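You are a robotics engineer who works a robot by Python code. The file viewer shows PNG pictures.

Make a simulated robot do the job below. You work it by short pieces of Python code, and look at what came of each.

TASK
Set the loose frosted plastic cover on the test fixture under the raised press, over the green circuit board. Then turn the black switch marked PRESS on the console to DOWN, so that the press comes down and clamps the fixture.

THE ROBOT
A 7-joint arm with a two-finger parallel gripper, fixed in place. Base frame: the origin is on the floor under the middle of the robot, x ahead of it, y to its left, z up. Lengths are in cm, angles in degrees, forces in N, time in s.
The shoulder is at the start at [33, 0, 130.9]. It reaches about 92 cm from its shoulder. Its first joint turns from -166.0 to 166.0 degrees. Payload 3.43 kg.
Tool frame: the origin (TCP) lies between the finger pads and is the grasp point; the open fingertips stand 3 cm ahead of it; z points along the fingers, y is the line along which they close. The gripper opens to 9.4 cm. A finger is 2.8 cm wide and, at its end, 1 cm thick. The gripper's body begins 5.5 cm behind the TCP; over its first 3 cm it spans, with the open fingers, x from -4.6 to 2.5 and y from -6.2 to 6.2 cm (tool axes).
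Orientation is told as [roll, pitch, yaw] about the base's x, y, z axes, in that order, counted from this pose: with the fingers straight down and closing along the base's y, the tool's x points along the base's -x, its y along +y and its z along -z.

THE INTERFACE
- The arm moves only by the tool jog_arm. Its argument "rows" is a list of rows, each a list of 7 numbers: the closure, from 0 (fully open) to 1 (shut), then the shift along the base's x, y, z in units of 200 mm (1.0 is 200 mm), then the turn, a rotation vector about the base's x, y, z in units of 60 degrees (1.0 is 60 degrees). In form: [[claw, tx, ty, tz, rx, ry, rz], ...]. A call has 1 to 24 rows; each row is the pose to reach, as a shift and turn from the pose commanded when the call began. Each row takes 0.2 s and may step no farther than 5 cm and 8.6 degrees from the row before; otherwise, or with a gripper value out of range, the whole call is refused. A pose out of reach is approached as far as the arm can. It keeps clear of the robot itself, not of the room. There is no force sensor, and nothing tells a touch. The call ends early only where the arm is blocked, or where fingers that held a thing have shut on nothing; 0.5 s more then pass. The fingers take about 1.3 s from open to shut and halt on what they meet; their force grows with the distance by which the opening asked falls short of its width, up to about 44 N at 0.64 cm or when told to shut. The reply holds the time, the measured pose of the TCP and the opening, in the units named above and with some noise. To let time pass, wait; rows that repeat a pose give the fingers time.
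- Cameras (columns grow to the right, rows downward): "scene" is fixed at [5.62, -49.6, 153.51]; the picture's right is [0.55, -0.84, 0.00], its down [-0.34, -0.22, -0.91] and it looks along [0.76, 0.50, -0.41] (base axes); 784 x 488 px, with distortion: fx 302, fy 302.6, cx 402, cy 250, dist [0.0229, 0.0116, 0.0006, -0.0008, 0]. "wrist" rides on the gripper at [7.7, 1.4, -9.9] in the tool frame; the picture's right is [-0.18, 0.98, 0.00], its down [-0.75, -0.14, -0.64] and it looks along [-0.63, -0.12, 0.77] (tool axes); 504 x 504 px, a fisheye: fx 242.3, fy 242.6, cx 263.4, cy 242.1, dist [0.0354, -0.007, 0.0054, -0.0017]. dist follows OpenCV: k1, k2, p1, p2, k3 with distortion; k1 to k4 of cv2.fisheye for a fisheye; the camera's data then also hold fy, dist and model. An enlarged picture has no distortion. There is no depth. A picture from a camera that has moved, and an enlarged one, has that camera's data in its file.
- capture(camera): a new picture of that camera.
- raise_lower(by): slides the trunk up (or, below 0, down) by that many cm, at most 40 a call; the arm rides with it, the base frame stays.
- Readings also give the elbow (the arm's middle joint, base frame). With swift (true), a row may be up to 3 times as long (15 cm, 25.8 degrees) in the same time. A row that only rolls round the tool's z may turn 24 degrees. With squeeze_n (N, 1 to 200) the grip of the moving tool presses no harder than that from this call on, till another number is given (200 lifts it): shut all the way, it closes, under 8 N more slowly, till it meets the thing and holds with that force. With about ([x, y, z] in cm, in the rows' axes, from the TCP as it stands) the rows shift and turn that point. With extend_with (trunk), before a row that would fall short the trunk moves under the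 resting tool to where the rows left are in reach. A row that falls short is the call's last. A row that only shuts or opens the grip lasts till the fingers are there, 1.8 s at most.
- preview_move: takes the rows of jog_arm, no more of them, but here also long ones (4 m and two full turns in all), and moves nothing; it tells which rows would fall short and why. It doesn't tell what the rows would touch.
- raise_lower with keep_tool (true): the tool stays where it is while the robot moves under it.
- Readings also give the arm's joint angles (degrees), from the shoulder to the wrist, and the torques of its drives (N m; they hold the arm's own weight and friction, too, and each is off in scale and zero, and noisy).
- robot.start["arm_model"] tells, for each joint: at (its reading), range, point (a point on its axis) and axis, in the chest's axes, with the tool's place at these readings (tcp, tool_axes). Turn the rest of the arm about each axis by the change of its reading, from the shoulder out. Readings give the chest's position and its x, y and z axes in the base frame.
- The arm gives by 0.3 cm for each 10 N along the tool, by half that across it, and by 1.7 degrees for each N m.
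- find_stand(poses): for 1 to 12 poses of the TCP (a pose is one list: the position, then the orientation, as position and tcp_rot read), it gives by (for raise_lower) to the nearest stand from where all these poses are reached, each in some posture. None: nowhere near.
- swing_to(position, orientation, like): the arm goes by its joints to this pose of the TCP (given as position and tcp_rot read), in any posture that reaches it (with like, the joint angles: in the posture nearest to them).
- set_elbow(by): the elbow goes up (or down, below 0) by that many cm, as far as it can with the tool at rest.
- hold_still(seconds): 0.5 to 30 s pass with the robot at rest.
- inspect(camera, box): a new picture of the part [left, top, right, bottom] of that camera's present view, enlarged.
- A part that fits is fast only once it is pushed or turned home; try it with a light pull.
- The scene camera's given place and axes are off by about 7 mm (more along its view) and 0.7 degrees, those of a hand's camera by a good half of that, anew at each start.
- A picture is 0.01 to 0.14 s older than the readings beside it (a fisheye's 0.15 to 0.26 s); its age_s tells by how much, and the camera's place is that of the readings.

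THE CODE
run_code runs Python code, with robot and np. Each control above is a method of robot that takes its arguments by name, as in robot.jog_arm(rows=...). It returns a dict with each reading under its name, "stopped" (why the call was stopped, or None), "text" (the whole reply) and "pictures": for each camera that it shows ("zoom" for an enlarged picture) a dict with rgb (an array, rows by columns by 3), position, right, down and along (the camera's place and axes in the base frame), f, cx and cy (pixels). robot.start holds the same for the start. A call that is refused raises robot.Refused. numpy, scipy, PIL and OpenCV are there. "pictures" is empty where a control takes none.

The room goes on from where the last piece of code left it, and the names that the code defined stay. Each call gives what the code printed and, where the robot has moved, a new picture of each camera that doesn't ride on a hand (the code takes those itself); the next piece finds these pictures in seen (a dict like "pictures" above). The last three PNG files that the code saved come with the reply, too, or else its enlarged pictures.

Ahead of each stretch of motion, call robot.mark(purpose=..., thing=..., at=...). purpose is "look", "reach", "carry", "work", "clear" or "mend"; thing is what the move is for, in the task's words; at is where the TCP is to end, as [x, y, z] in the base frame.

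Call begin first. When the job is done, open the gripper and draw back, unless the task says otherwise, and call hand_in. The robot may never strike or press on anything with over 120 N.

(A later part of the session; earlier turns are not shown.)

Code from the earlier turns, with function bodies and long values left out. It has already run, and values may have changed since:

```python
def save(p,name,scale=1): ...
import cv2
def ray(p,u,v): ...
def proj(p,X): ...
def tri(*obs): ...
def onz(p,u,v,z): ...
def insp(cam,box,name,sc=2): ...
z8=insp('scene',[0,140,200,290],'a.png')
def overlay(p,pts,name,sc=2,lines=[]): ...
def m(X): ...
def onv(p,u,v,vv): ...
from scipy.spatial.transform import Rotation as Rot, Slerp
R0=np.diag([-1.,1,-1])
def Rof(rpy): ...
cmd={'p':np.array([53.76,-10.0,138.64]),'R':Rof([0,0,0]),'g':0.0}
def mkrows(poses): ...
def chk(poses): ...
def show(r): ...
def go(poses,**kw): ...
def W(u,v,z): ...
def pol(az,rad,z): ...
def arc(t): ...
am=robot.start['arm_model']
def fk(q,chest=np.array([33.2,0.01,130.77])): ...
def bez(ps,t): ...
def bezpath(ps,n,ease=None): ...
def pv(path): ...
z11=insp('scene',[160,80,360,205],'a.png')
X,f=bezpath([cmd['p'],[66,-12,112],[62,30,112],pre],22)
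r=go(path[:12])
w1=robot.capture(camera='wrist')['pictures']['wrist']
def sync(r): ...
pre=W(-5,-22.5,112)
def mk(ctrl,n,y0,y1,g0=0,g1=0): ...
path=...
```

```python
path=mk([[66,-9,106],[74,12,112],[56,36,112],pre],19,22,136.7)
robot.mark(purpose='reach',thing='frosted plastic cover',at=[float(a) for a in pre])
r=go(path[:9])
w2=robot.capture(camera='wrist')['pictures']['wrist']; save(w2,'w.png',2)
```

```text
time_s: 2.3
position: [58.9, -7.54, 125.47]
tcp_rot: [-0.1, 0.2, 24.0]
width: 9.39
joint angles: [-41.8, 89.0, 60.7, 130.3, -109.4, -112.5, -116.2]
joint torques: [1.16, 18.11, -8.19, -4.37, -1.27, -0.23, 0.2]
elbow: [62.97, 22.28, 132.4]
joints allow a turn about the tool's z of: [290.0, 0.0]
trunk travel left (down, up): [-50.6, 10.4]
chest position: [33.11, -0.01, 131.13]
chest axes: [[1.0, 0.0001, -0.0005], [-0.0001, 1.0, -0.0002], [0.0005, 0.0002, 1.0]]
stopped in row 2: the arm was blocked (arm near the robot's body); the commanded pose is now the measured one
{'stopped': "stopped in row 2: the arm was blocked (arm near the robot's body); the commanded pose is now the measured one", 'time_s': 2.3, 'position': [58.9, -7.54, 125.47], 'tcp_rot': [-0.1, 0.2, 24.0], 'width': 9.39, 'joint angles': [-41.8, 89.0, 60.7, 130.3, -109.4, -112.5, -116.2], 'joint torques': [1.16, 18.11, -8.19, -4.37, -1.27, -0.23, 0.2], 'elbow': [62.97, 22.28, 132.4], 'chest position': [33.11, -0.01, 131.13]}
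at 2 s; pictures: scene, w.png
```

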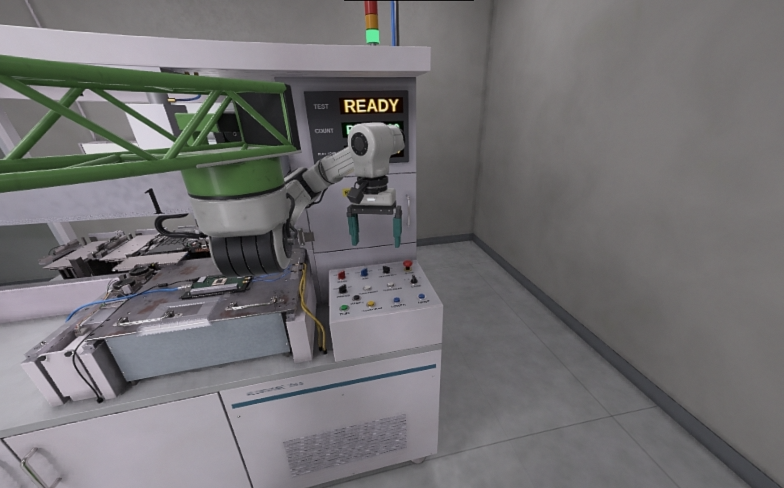

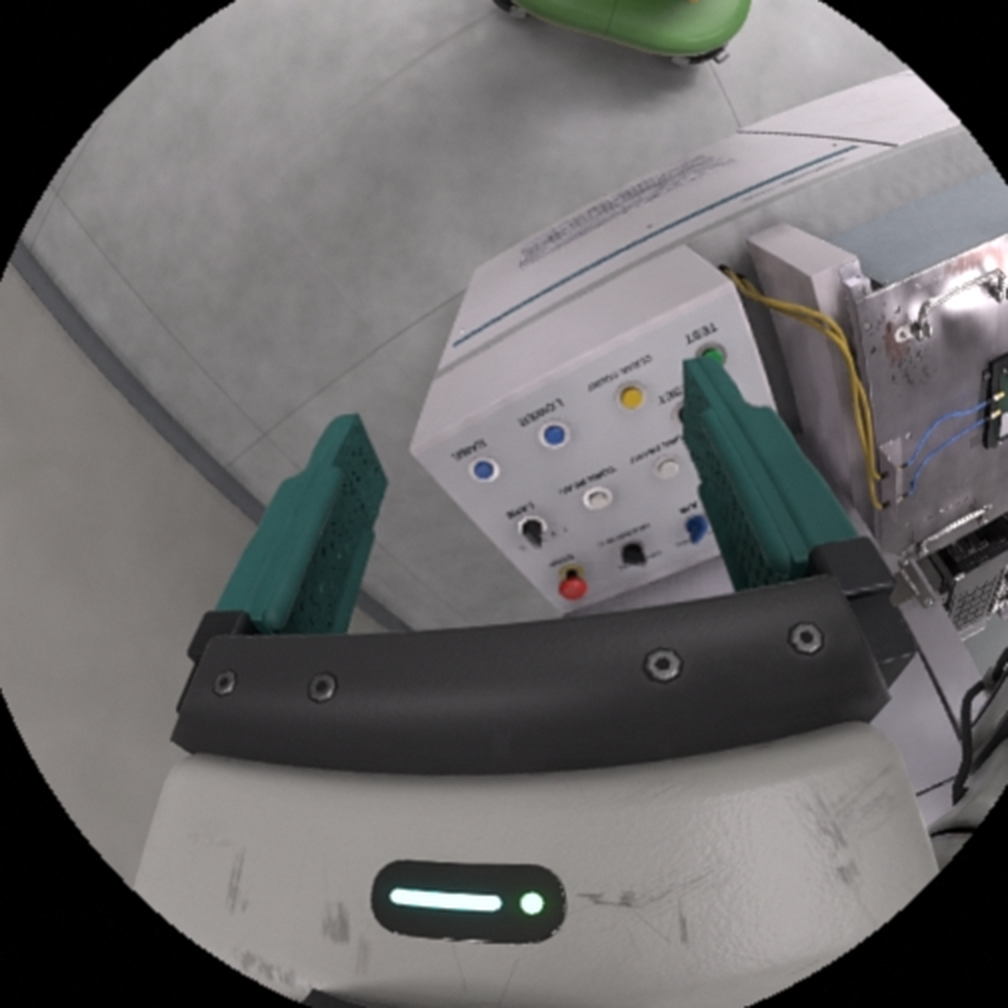

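```python
sync(r)
def jac(q):
    p,R,_=fk(q);J=np.zeros((6,7))
    for i in range(7):
        q2=np.array(q,float);q2[i]+=0.01;p2,R2,_=fk(q2)
        J[:3,i]=(p2-p)/0.01;J[3:,i]=Rot.from_matrix(R2@R.T).as_rotvec(degrees=True)/0.01
    return J
lo,hi=np.array(am['range']).T
def simik(q,path,dz=0.0):
    q=np.array(q,float);out=[]
    for p,R,g in path:
        Rt=R.as_matrix()@R0
        for it in range(25):
            pc,Rc,pts=fk(q);e=np.r_[p-pc-[0,0,dz],Rot.from_matrix(Rt@Rc.T).as_rotvec(degrees=True)]
            if np.abs(e).max()<0.01:break
            dq=np.linalg.pinv(jac(q))@e;dq*=min(1,3/np.abs(dq).max());q+=dq
        out.append((q.copy(),pts[3]+[0,0,dz]))
    return out
qs=robot.start['joint angles']
X,f=bezpath([[53.76,-10,138.64],[66,-12,112],[62,30,112],W(-5,-22.5,114)],22)
for q,e in simik(qs,[(x,Rof([0,0,136.7*t]),0.) for x,t in zip(X,f)])[:12]: print(q.round(0),e.round(0))
print()
for q,e in simik([-41.3, 89.9, 59.0, 130.2, -111.6, -113.1, -115.4],path,0.35): print(q.round(0),e.round(0))
print(fk(r['joint angles'])[0])
a=insp('wrist',[420,60,504,200],'a.png'); a=insp('wrist',[420,300,504,440],'b.png')
```

```text
[ -38.  105.   52.  124. -125. -110. -104.] [ 63.  19. 142.]
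[ -40.  102.   57.  127. -121. -108. -107.] [ 63.  21. 140.]
[ -43.   99.   60.  129. -116. -107. -110.] [ 62.  23. 138.]
[ -47.   96.   64.  130. -112. -106. -112.] [ 61.  25. 136.]
[ -53.   92.   67.  132. -108. -105. -113.] [ 58.  27. 134.]
[ -59.   89.   69.  133. -104. -105. -114.] [ 56.  30. 132.]
[ -65.   87.   71.  134. -101. -106. -113.] [ 52.  32. 130.]
[ -72.   84.   73.  135.  -98. -107. -112.] [ 48.  34. 128.]
[ -79.   82.   74.  135.  -96. -107. -111.] [ 43.  36. 127.]
[ -87.   80.   74.  134.  -94. -108. -109.] [ 39.  36. 126.]
[ -94.   79.   75.  133.  -92. -108. -107.] [ 34.  37. 125.]
[-100.   78.   75.  132.  -91. -109. -105.] [ 30.  37. 124.]

[ -43.   86.   64.  131. -105. -112. -118.] [ 63.  23. 130.]
[ -46.   83.   69.  130.  -98. -111. -118.] [ 61.  24. 128.]
[ -51.   79.   73.  129.  -92. -110. -117.] [ 59.  26. 125.]
[ -57.   77.   75.  128.  -88. -110. -115.] [ 56.  29. 124.]
[ -64.   75.   77.  127.  -86. -109. -112.] [ 52.  31. 122.]
[ -71.   74.   77.  126.  -84. -109. -110.] [ 48.  33. 122.]
[ -78.   74.   77.  125.  -83. -110. -108.] [ 44.  34. 121.]
[ -85.   73.   77.  125.  -83. -110. -107.] [ 40.  35. 121.]
[ -91.   73.   77.  124.  -82. -110. -105.] [ 36.  36. 121.]
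[ -98.   73.   76.  123.  -82. -111. -104.] [ 32.  36. 121.]
[-104.   72.   76.  122.  -82. -111. -102.] [ 28.  35. 121.]
[-110.   72.   75.  121.  -81. -111. -101.] [ 24.  35. 121.]
[-116.   72.   75.  119.  -81. -112. -100.] [ 21.  34. 121.]
[-121.   72.   74.  117.  -80. -112.  -98.] [ 18.  32. 121.]
[-126.   72.   74.  115.  -80. -112.  -97.] [ 15.  31. 121.]
[-131.   72.   73.  113.  -79. -112.  -96.] [ 12.  29. 121.]
[-136.   72.   72.  111.  -78. -112.  -94.] [ 10.  27. 121.]
[-140.   72.   72.  108.  -78. -112.  -93.] [  8.  26. 121.]
[-144.   72.   71.  105.  -77. -112.  -92.] [  6.  24. 121.]
[ 58.94858515  -7.48548583 125.30220079]
a.png (504, 504, 3)
b.png (504, 504, 3)
at 2 s; pictures: a.png, b.png
```

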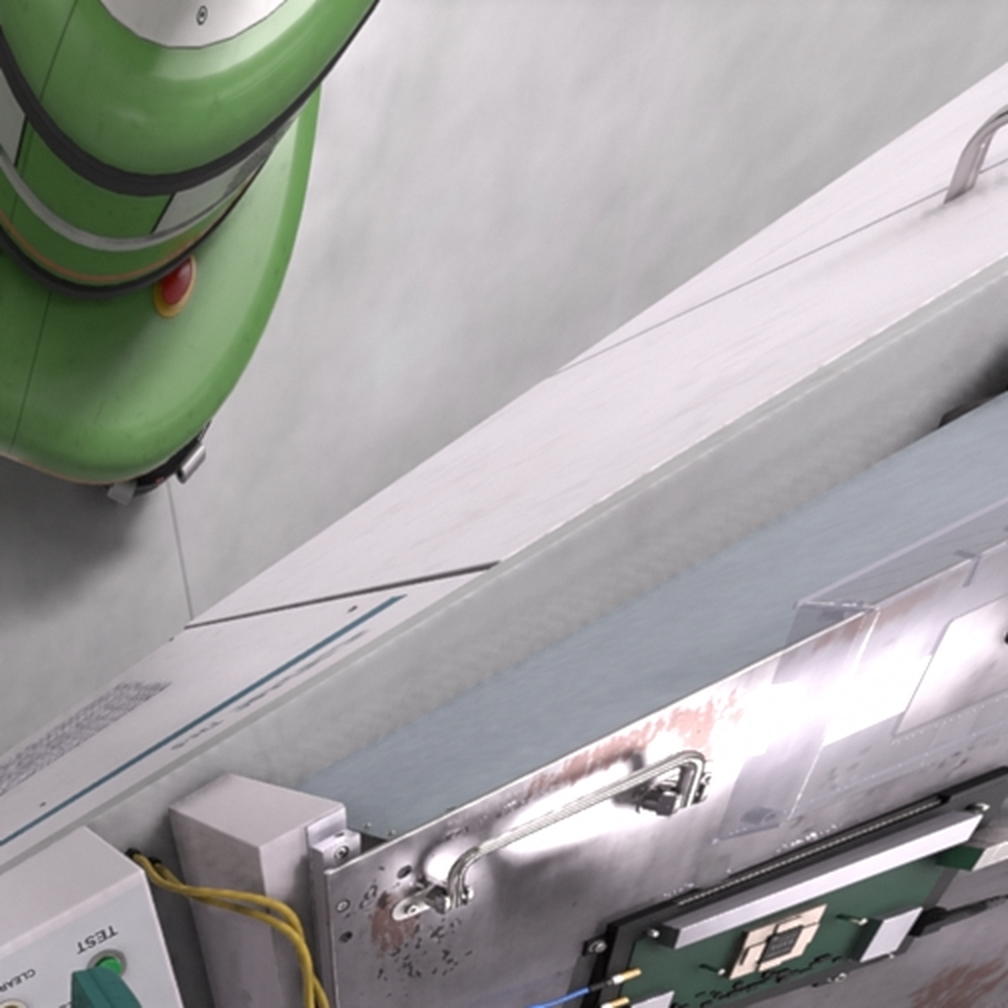

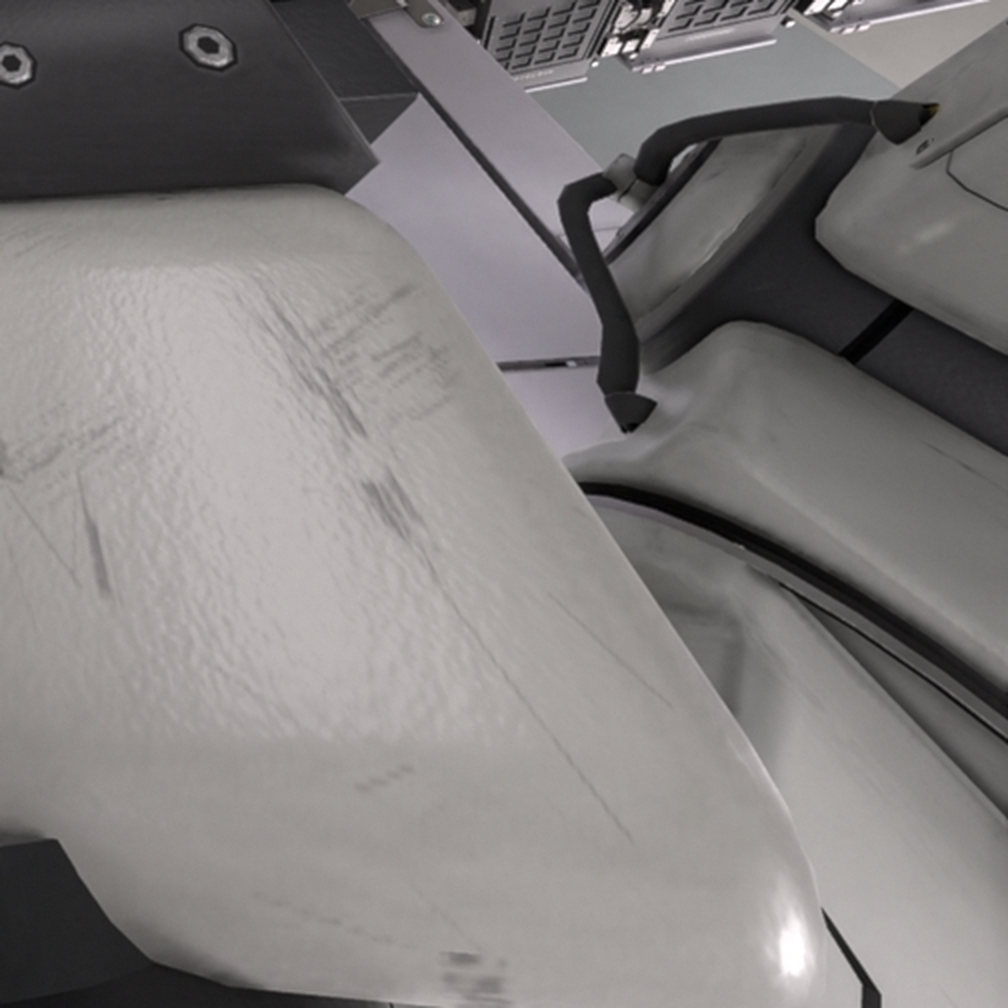

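```python
qn=r['joint angles']
def mk2(ctrl,n,y0,y1,delay=0.0,g0=0,g1=0):
    X,f=bezpath([cmd['p']]+ctrl,n); return [(x,Rof([0,0,y0+(y1-y0)*max(0,(t-delay)/(1-delay))]),g0+(g1-g0)*t) for x,t in zip(X,f)]
for ctrl in [[[70,-14,106],[80,4,108],[58,36,111],pre],[[72,-16,108],[82,0,106],[60,38,111],pre]]:
    path=mk2(ctrl,22,24,136.7,0.1)
    print(chk(path)[3],pv(path))
    for (q,e),pp in list(zip(simik(qn,path,0.35),path))[:14]: print(q.round(0),e.round(0),m(pp[0]).round(0))
```

```text
(3.82, 5.7) every row is in reach
[ -41.   86.   66.  129. -103. -112. -113.] [ 63.  22. 130.] [ 53. -39. 122.]
[ -42.   82.   70.  127.  -96. -111. -109.] [ 63.  22. 128.] [ 55. -38. 119.]
[ -44.   80.   73.  124.  -91. -109. -108.] [ 62.  23. 126.] [ 56. -36. 116.]
[ -47.   77.   76.  122.  -86. -108. -107.] [ 60.  24. 124.] [ 56. -33. 113.]
[ -53.   76.   78.  120.  -83. -107. -105.] [ 58.  26. 123.] [ 55. -30. 112.]
[ -59.   74.   79.  120.  -81. -107. -104.] [ 55.  29. 122.] [ 53. -27. 110.]
[ -65.   74.   79.  120.  -81. -107. -104.] [ 52.  31. 121.] [ 50. -25. 110.]
[ -71.   73.   80.  121.  -80. -107. -103.] [ 48.  33. 121.] [ 47. -23. 110.]
[ -78.   73.   80.  121.  -80. -108. -103.] [ 44.  34. 121.] [ 43. -21. 110.]
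[ -84.   72.   79.  121.  -80. -108. -103.] [ 41.  35. 121.] [ 40. -19. 110.]
[ -90.   72.   79.  122.  -80. -108. -102.] [ 37.  36. 121.] [ 36. -18. 110.]
[ -96.   72.   79.  122.  -80. -109. -102.] [ 33.  36. 120.] [ 32. -18. 110.]
[-102.   72.   78.  121.  -80. -109. -101.] [ 29.  36. 120.] [ 29. -17. 110.]
[-108.   72.   77.  121.  -80. -110. -100.] [ 26.  35. 120.] [ 25. -17. 110.]
(3.98, 5.7) every row is in reach
[ -41.   86.   66.  128. -102. -112. -113.] [ 64.  22. 130.] [ 53. -39. 122.]
[ -40.   83.   70.  125.  -96. -111. -109.] [ 64.  21. 128.] [ 56. -38. 119.]
[ -42.   81.   73.  122.  -91. -109. -107.] [ 63.  22. 126.] [ 57. -36. 116.]
[ -45.   78.   76.  119.  -86. -108. -106.] [ 62.  23. 124.] [ 58. -33. 114.]
[ -49.   76.   78.  117.  -83. -107. -105.] [ 60.  25. 123.] [ 57. -30. 112.]
[ -55.   75.   79.  117.  -81. -106. -104.] [ 57.  28. 122.] [ 55. -27. 110.]
[ -62.   74.   80.  117.  -80. -106. -104.] [ 53.  30. 122.] [ 52. -24. 110.]
[ -68.   74.   80.  118.  -80. -106. -104.] [ 50.  32. 121.] [ 49. -22. 109.]
[ -75.   73.   80.  119.  -80. -107. -104.] [ 46.  33. 121.] [ 45. -20. 109.]
[ -81.   73.   80.  119.  -79. -107. -103.] [ 42.  35. 121.] [ 41. -19. 109.]
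[ -88.   73.   80.  120.  -80. -107. -103.] [ 38.  35. 121.] [ 38. -18. 109.]
[ -94.   72.   79.  120.  -80. -108. -102.] [ 34.  36. 121.] [ 34. -17. 110.]
[-100.   72.   79.  120.  -80. -108. -102.] [ 31.  36. 121.] [ 30. -16. 110.]
[-106.   72.   78.  119.  -80. -109. -101.] [ 27.  35. 121.] [ 26. -16. 110.]
at 2 s; pictures: scene
```

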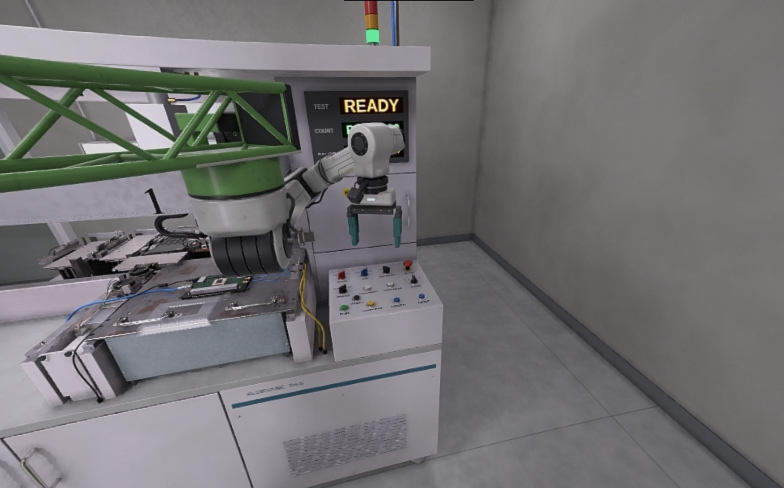

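```python
robot.mark(purpose='reach',thing='frosted plastic cover',at=[float(a) for a in pre])
r=go(path[:12])
w3=robot.capture(camera='wrist')['pictures']['wrist']; save(w3,'w.png',2)
```

```text
time_s: 5.2
position: [70.86, -5.26, 110.89]
tcp_rot: [0.6, 0.2, 41.3]
width: 9.39
joint angles: [-48.7, 82.4, 84.1, 115.1, -85.9, -99.1, -106.9]
joint torques: [1.64, 19.4, -10.3, -1.03, -1.21, -0.14, 0.19]
elbow: [60.25, 25.42, 126.68]
joints allow a turn about the tool's z of: [130.0, -60.0]
trunk travel left (down, up): [-50.8, 10.2]
chest position: [32.99, 0.17, 131.24]
chest axes: [[1.0, 0.0014, -0.0002], [-0.0014, 1.0, -0.0001], [0.0002, 0.0001, 1.0]]
stopped in row 7: the arm was blocked; the commanded pose is now the measured one
{'stopped': 'stopped in row 7: the arm was blocked; the commanded pose is now the measured one', 'time_s': 5.2, 'position': [70.86, -5.26, 110.89], 'tcp_rot': [0.6, 0.2, 41.3], 'width': 9.39, 'joint angles': [-48.7, 82.4, 84.1, 115.1, -85.9, -99.1, -106.9], 'joint torques': [1.64, 19.4, -10.3, -1.03, -1.21, -0.14, 0.19], 'elbow': [60.25, 25.42, 126.68], 'chest position': [32.99, 0.17, 131.24]}
at 5 s; pictures: scene, w.png
```

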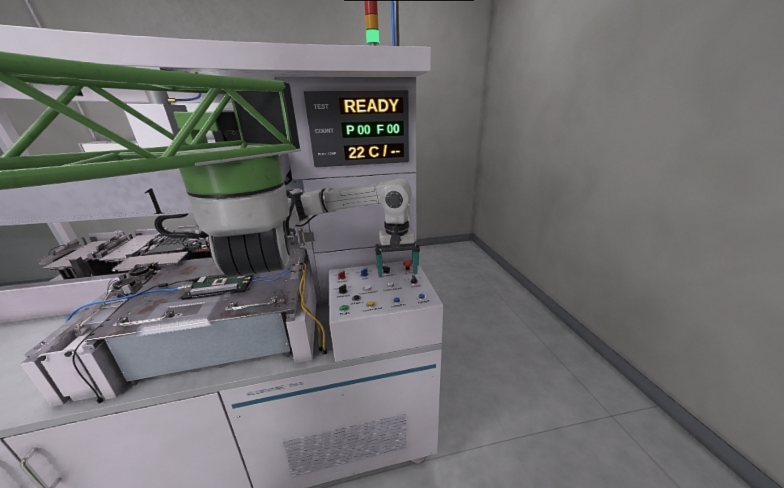

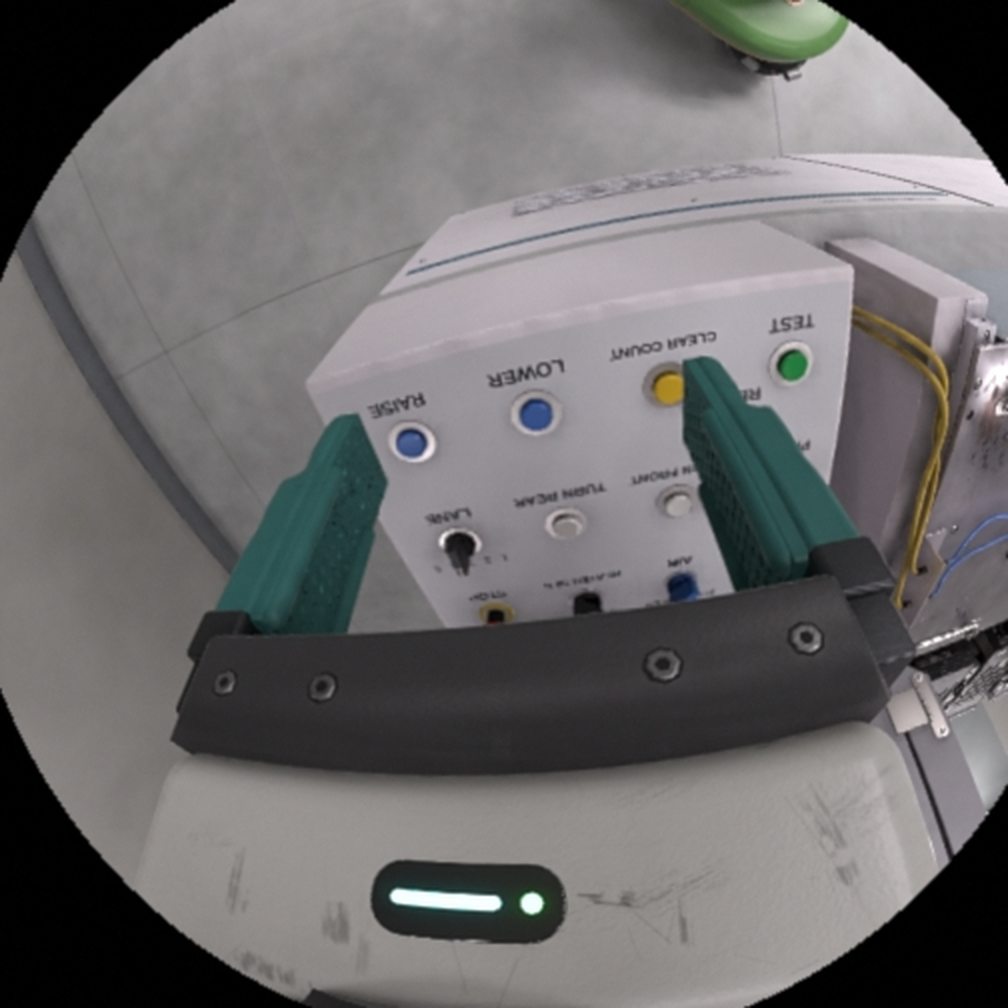

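```python
sync(r); print(m(r['elbow']), proj(w3,r['elbow']), proj(w3,[33,0,131]))
a1=insp('scene',[250,150,380,270],'a.png'); a2=insp('wrist',[400,200,504,420],'b.png'); a3=insp('wrist',[380,330,504,504],'c.png')
for a in (a2,a3): print({k:v for k,v in a.items() if k!='rgb'})
```

```text
[ 29.13 -15.17 126.68] [598.48159505 393.0981223 ] [545.37096412 115.50013892]
a.png (488, 784, 3)
b.png (504, 504, 3)
c.png (504, 504, 3)
{'position': array([ 64.27,  -9.37, 120.98]), 'right': array([-0.5092,  0.8606,  0.0094]), 'down': array([0.6657, 0.3869, 0.638 ]), 'along': array([ 0.5455,  0.3311, -0.77  ]), 'f': 210.0, 'cx': 53.4, 'cy': 53.4, 'age_s': 0.183}
{'position': array([ 64.27,  -9.37, 120.98]), 'right': array([-0.5092,  0.8606,  0.0094]), 'down': array([0.6657, 0.3869, 0.638 ]), 'along': array([ 0.5455,  0.3311, -0.77  ]), 'f': 290.2, 'cx': -118.4, 'cy': -118.4, 'age_s': 0.183}
at 5 s; pictures: a.png, b.png, c.png
```

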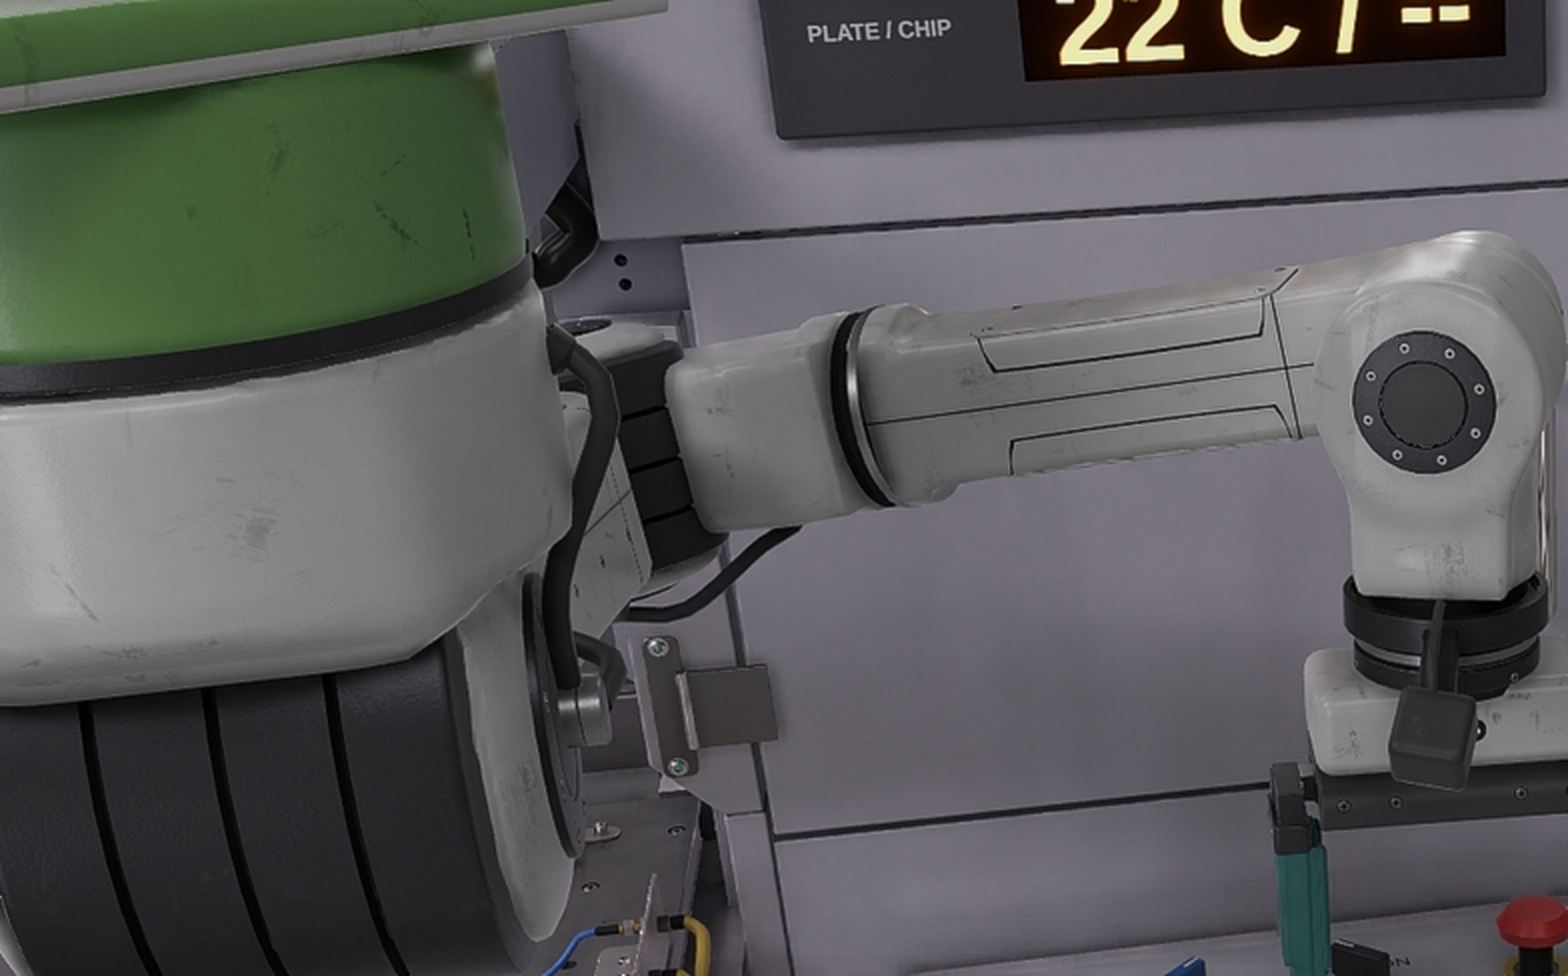

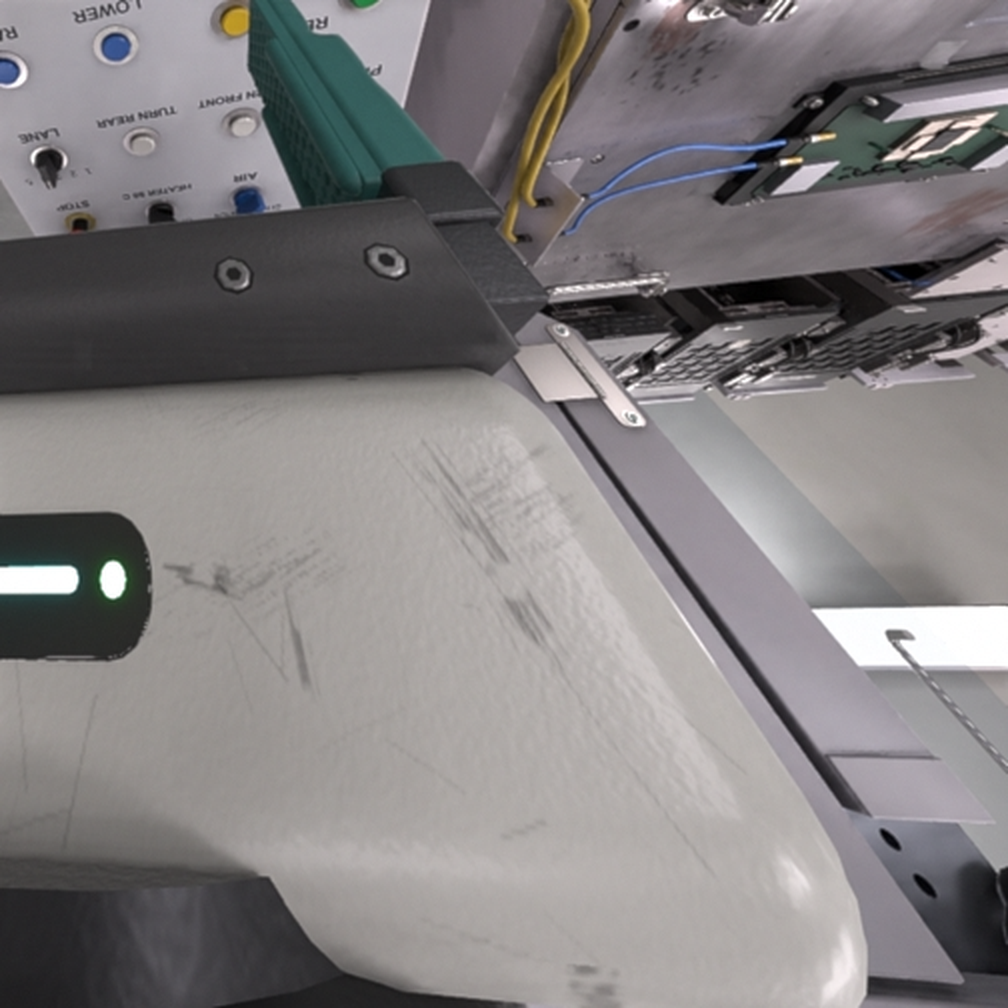

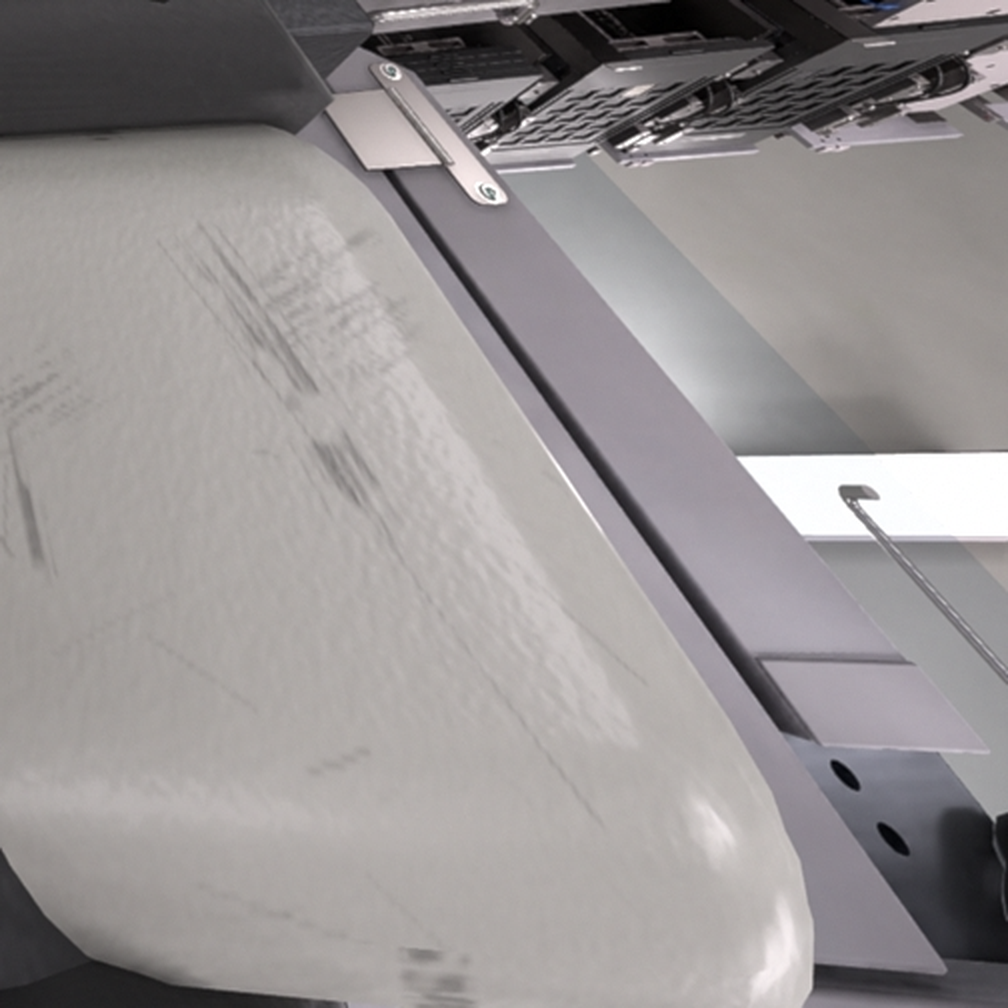

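```python
a4=insp('scene',[255,140,335,200],'a.png'); a5=insp('wrist',[484,330,504,400],'b.png'); a6=insp('wrist',[470,400,504,470],'c.png')
for a in (a5,a6): print({k:v for k,v in a.items() if k in('f','cx','cy')})
print(m(a4['position']),m(a5['position']))
for vv in [-25,-20,-15,-10,0,5]: print(vv,onv(a1,578/2,150/2,vv),onv(a1,540/2,220/2,vv),onv(z8,1025/2,483/2,vv),onv(z8,0,570/2,vv))
```

```text
a.png (488, 784, 3)
b.png (504, 504, 3)
c.png (504, 504, 3)
{'f': 310.2, 'cx': -161.3, 'cy': -161.3}
{'f': 450.8, 'cx': -462.9, 'cy': -462.9}
[  40.83 -107.23  153.51] [ 55.92 -37.73 120.98]
-25 [ 31.77 -25.   141.23] [ 30.35 -25.   139.16] [  1.1  -25.   131.42] [-29.32 -25.   130.61]
-20 [ 31.22 -20.   140.48] [ 29.71 -20.   138.28] [ -1.32 -20.   130.07] [-33.59 -20.   129.21]
-15 [ 30.67 -15.   139.74] [ 29.08 -15.   137.41] [ -3.73 -15.   128.73] [-37.85 -15.   127.82]
-10 [ 30.12 -10.   138.99] [ 28.44 -10.   136.54] [ -6.15 -10.   127.39] [-42.12 -10.   126.43]
0 [ 29.02  -0.   137.49] [ 27.17  -0.   134.79] [-10.98  -0.   124.7 ] [-50.65   0.   123.64]
5 [ 28.47   5.   136.75] [ 26.53   5.   133.92] [-13.4    5.   123.36] [-54.91   5.   122.25]
at 5 s; pictures: a.png, b.png, c.png
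```

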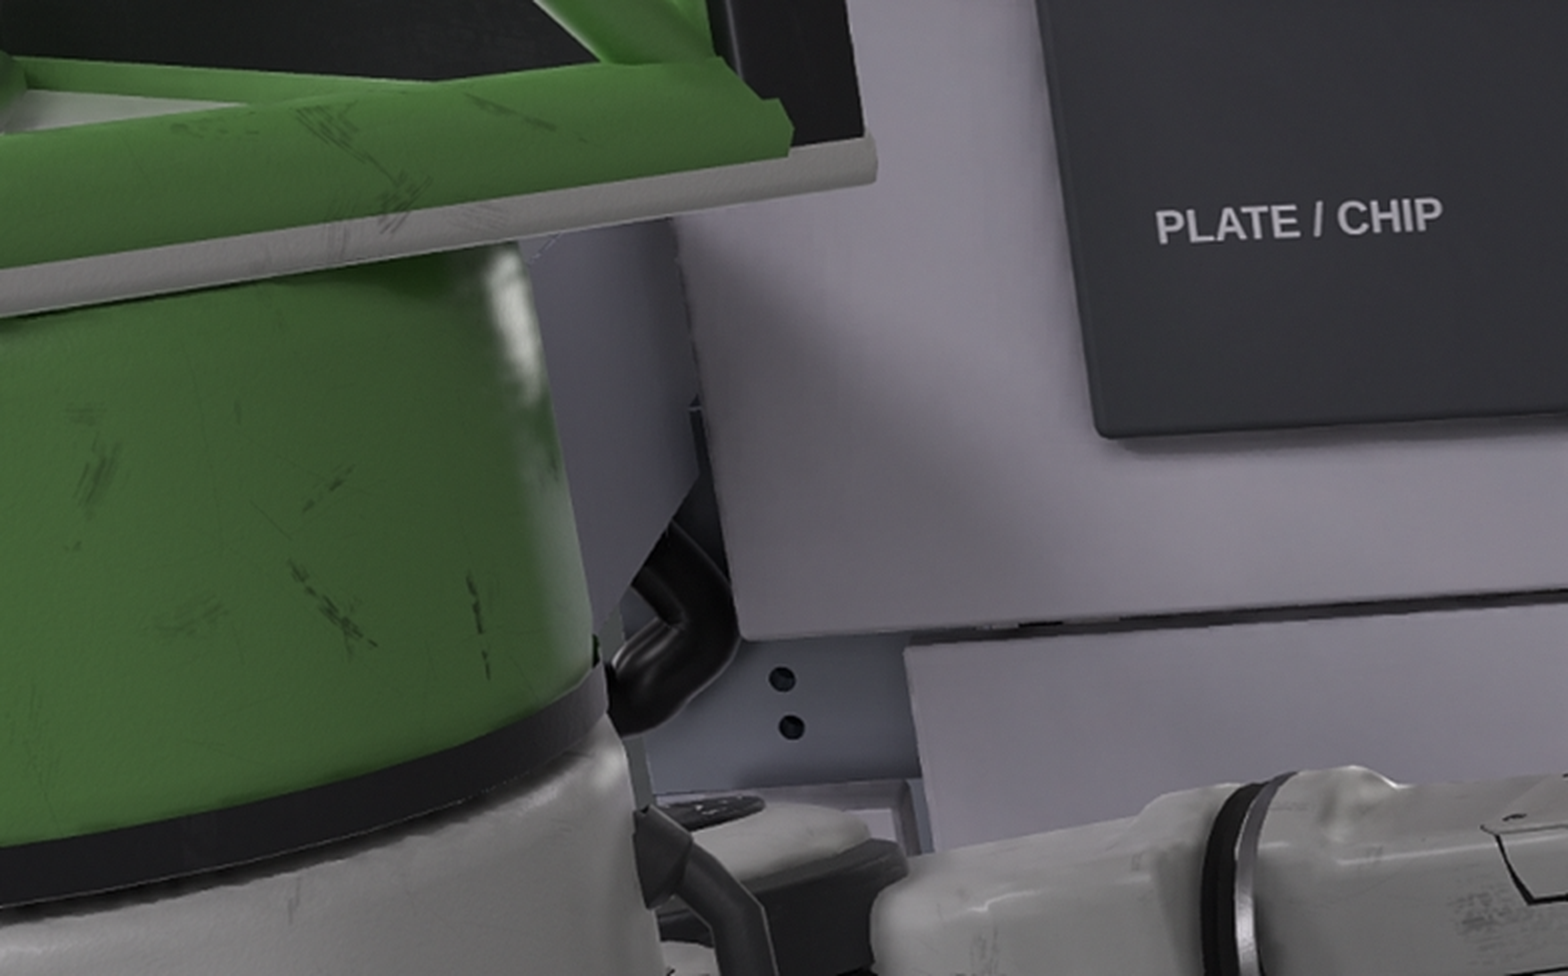

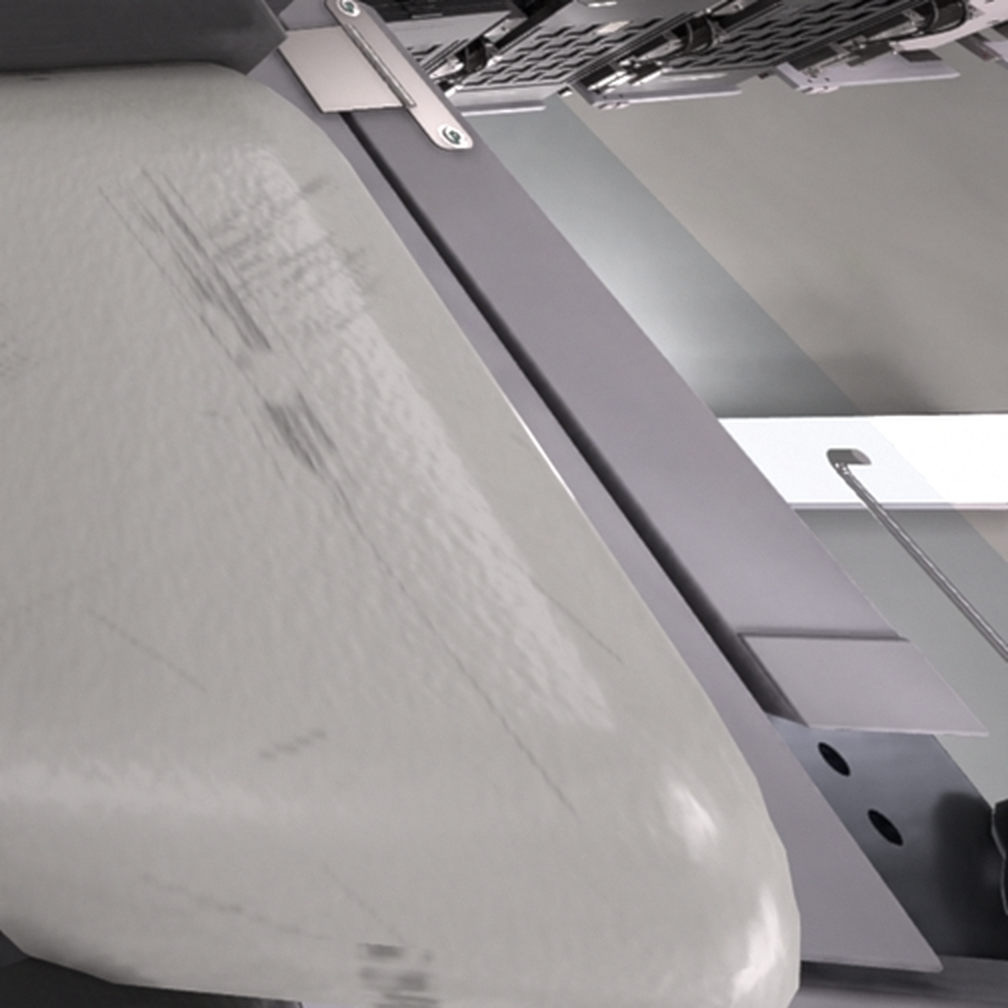

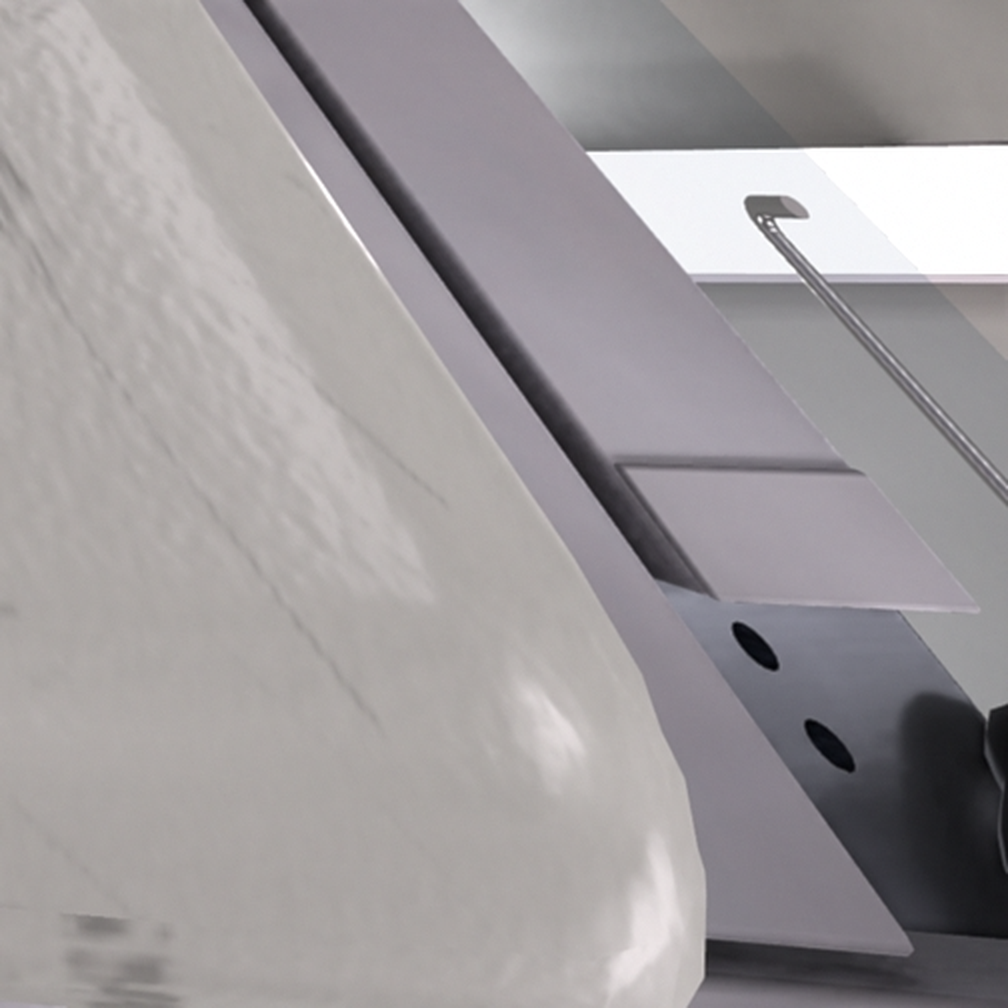

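```python
def RT(yaw,tilt,flip=0):
    # fingers lean by tilt toward azimuth yaw; flip = roll about the tool axis
    return Rot.from_euler('z',yaw,degrees=True)*Rot.from_euler('y',-tilt,degrees=True)*Rot.from_euler('z',flip,degrees=True)
def lin(p0,R0_,p1,R1,n,g0=0,g1=0,ease=False):
    s=Slerp([0,1],Rot.concatenate([R0_,R1]));f=np.linspace(0,1,n+1)[1:]
    if ease: f=0.5*f+0.5*(0.5-0.5*np.cos(np.pi*f))
    return [(p0+(p1-p0)*t,s(min(t,1)),g0+(g1-g0)*t) for t in f]
qn=r['joint angles']
pA=lin(cmd['p'],cmd['R'],W(53,-22,105),RT(72,40),8)
print(chk(pA)[0],pv(pA))
pB=lin(*pA[-1][:2],W(25,-18,105),RT(70,40),8); pC=lin(*pB[-1][:2],W(2,-18,103),RT(46.7,40),8); pD=lin(*pC[-1][:2],W(7,0,103),RT(46.7,40),4)
for (q,e),pp in list(zip(simik(qn,pA+pB+pC+pD,0.4),pA+pB+pC+pD))[1::2]: print(q.round(0),m(e).round(0),m(pp[0]).round(0))
z11b=insp('scene',[160,80,360,205],'a.png')
from scipy import signal
def shift(a,b,box):
    x0,y0,x1,y1=box;A=cv2.cvtColor(a['rgb'],cv2.COLOR_RGB2GRAY)[y0:y1,x0:x1];Bb=cv2.cvtColor(b['rgb'],cv2.COLOR_RGB2GRAY)[y0-15:y1+15,x0-15:x1+15]
    R=cv2.matchTemplate(Bb,A,cv2.TM_CCOEFF_NORMED);return np.array(cv2.minMaxLoc(R)[3])-15
print(shift(z11,z11b,(280,205,300,225)),shift(z11,z11b,(135,335,165,358)))
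```

```text
(1.4, 6.3) every row is in reach
[ -49.   85.   88.  118.  -79. -101. -116.] [ 29. -15. 128.] [ 57. -28. 109.]
[ -48.   87.   92.  119.  -72. -104. -126.] [ 30. -15. 129.] [ 55. -26. 108.]
[ -46.   88.   97.  119.  -66. -109. -135.] [ 31. -15. 129.] [ 54. -24. 106.]
[ -44.   88.  102.  117.  -60. -114. -143.] [ 32. -15. 129.] [ 53. -22. 105.]
[ -55.   90.  104.  127.  -58. -112. -143.] [ 25. -15. 130.] [ 46. -21. 105.]
[ -66.   93.  107.  136.  -55. -107. -140.] [ 18. -16. 132.] [ 39. -20. 105.]
[ -80.   98.  111.  142.  -50. -100. -135.] [ 10. -19. 135.] [ 32. -19. 105.]
[ -93.  104.  114.  145.  -45.  -88. -129.] [  3. -25. 139.] [ 25. -18. 105.]
[-106.  110.  119.  146.  -36.  -73. -121.] [ -2. -31. 142.] [ 19. -18. 104.]
[-116.  116.  124.  144.  -28.  -56. -114.] [ -4. -37. 145.] [ 14. -18. 104.]
[-124.  120.  129.  139.  -20.  -39. -110.] [ -5. -42. 148.] [  8. -18. 104.]
[-129.  121.  133.  132.  -12.  -23. -107.] [ -6. -45. 148.] [  2. -18. 103.]
[-113.  121.  135.  121.  -21.  -22. -109.] [ -2. -37. 148.] [  4.  -9. 103.]
[ -97.  121.  142.  107.  -30.  -17. -111.] [  3. -29. 148.] [  7.  -0. 103.]
a.png (488, 784, 3)
[-4 -9] [ -5 -14]
at 5 s; pictures: scene, a.png
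```

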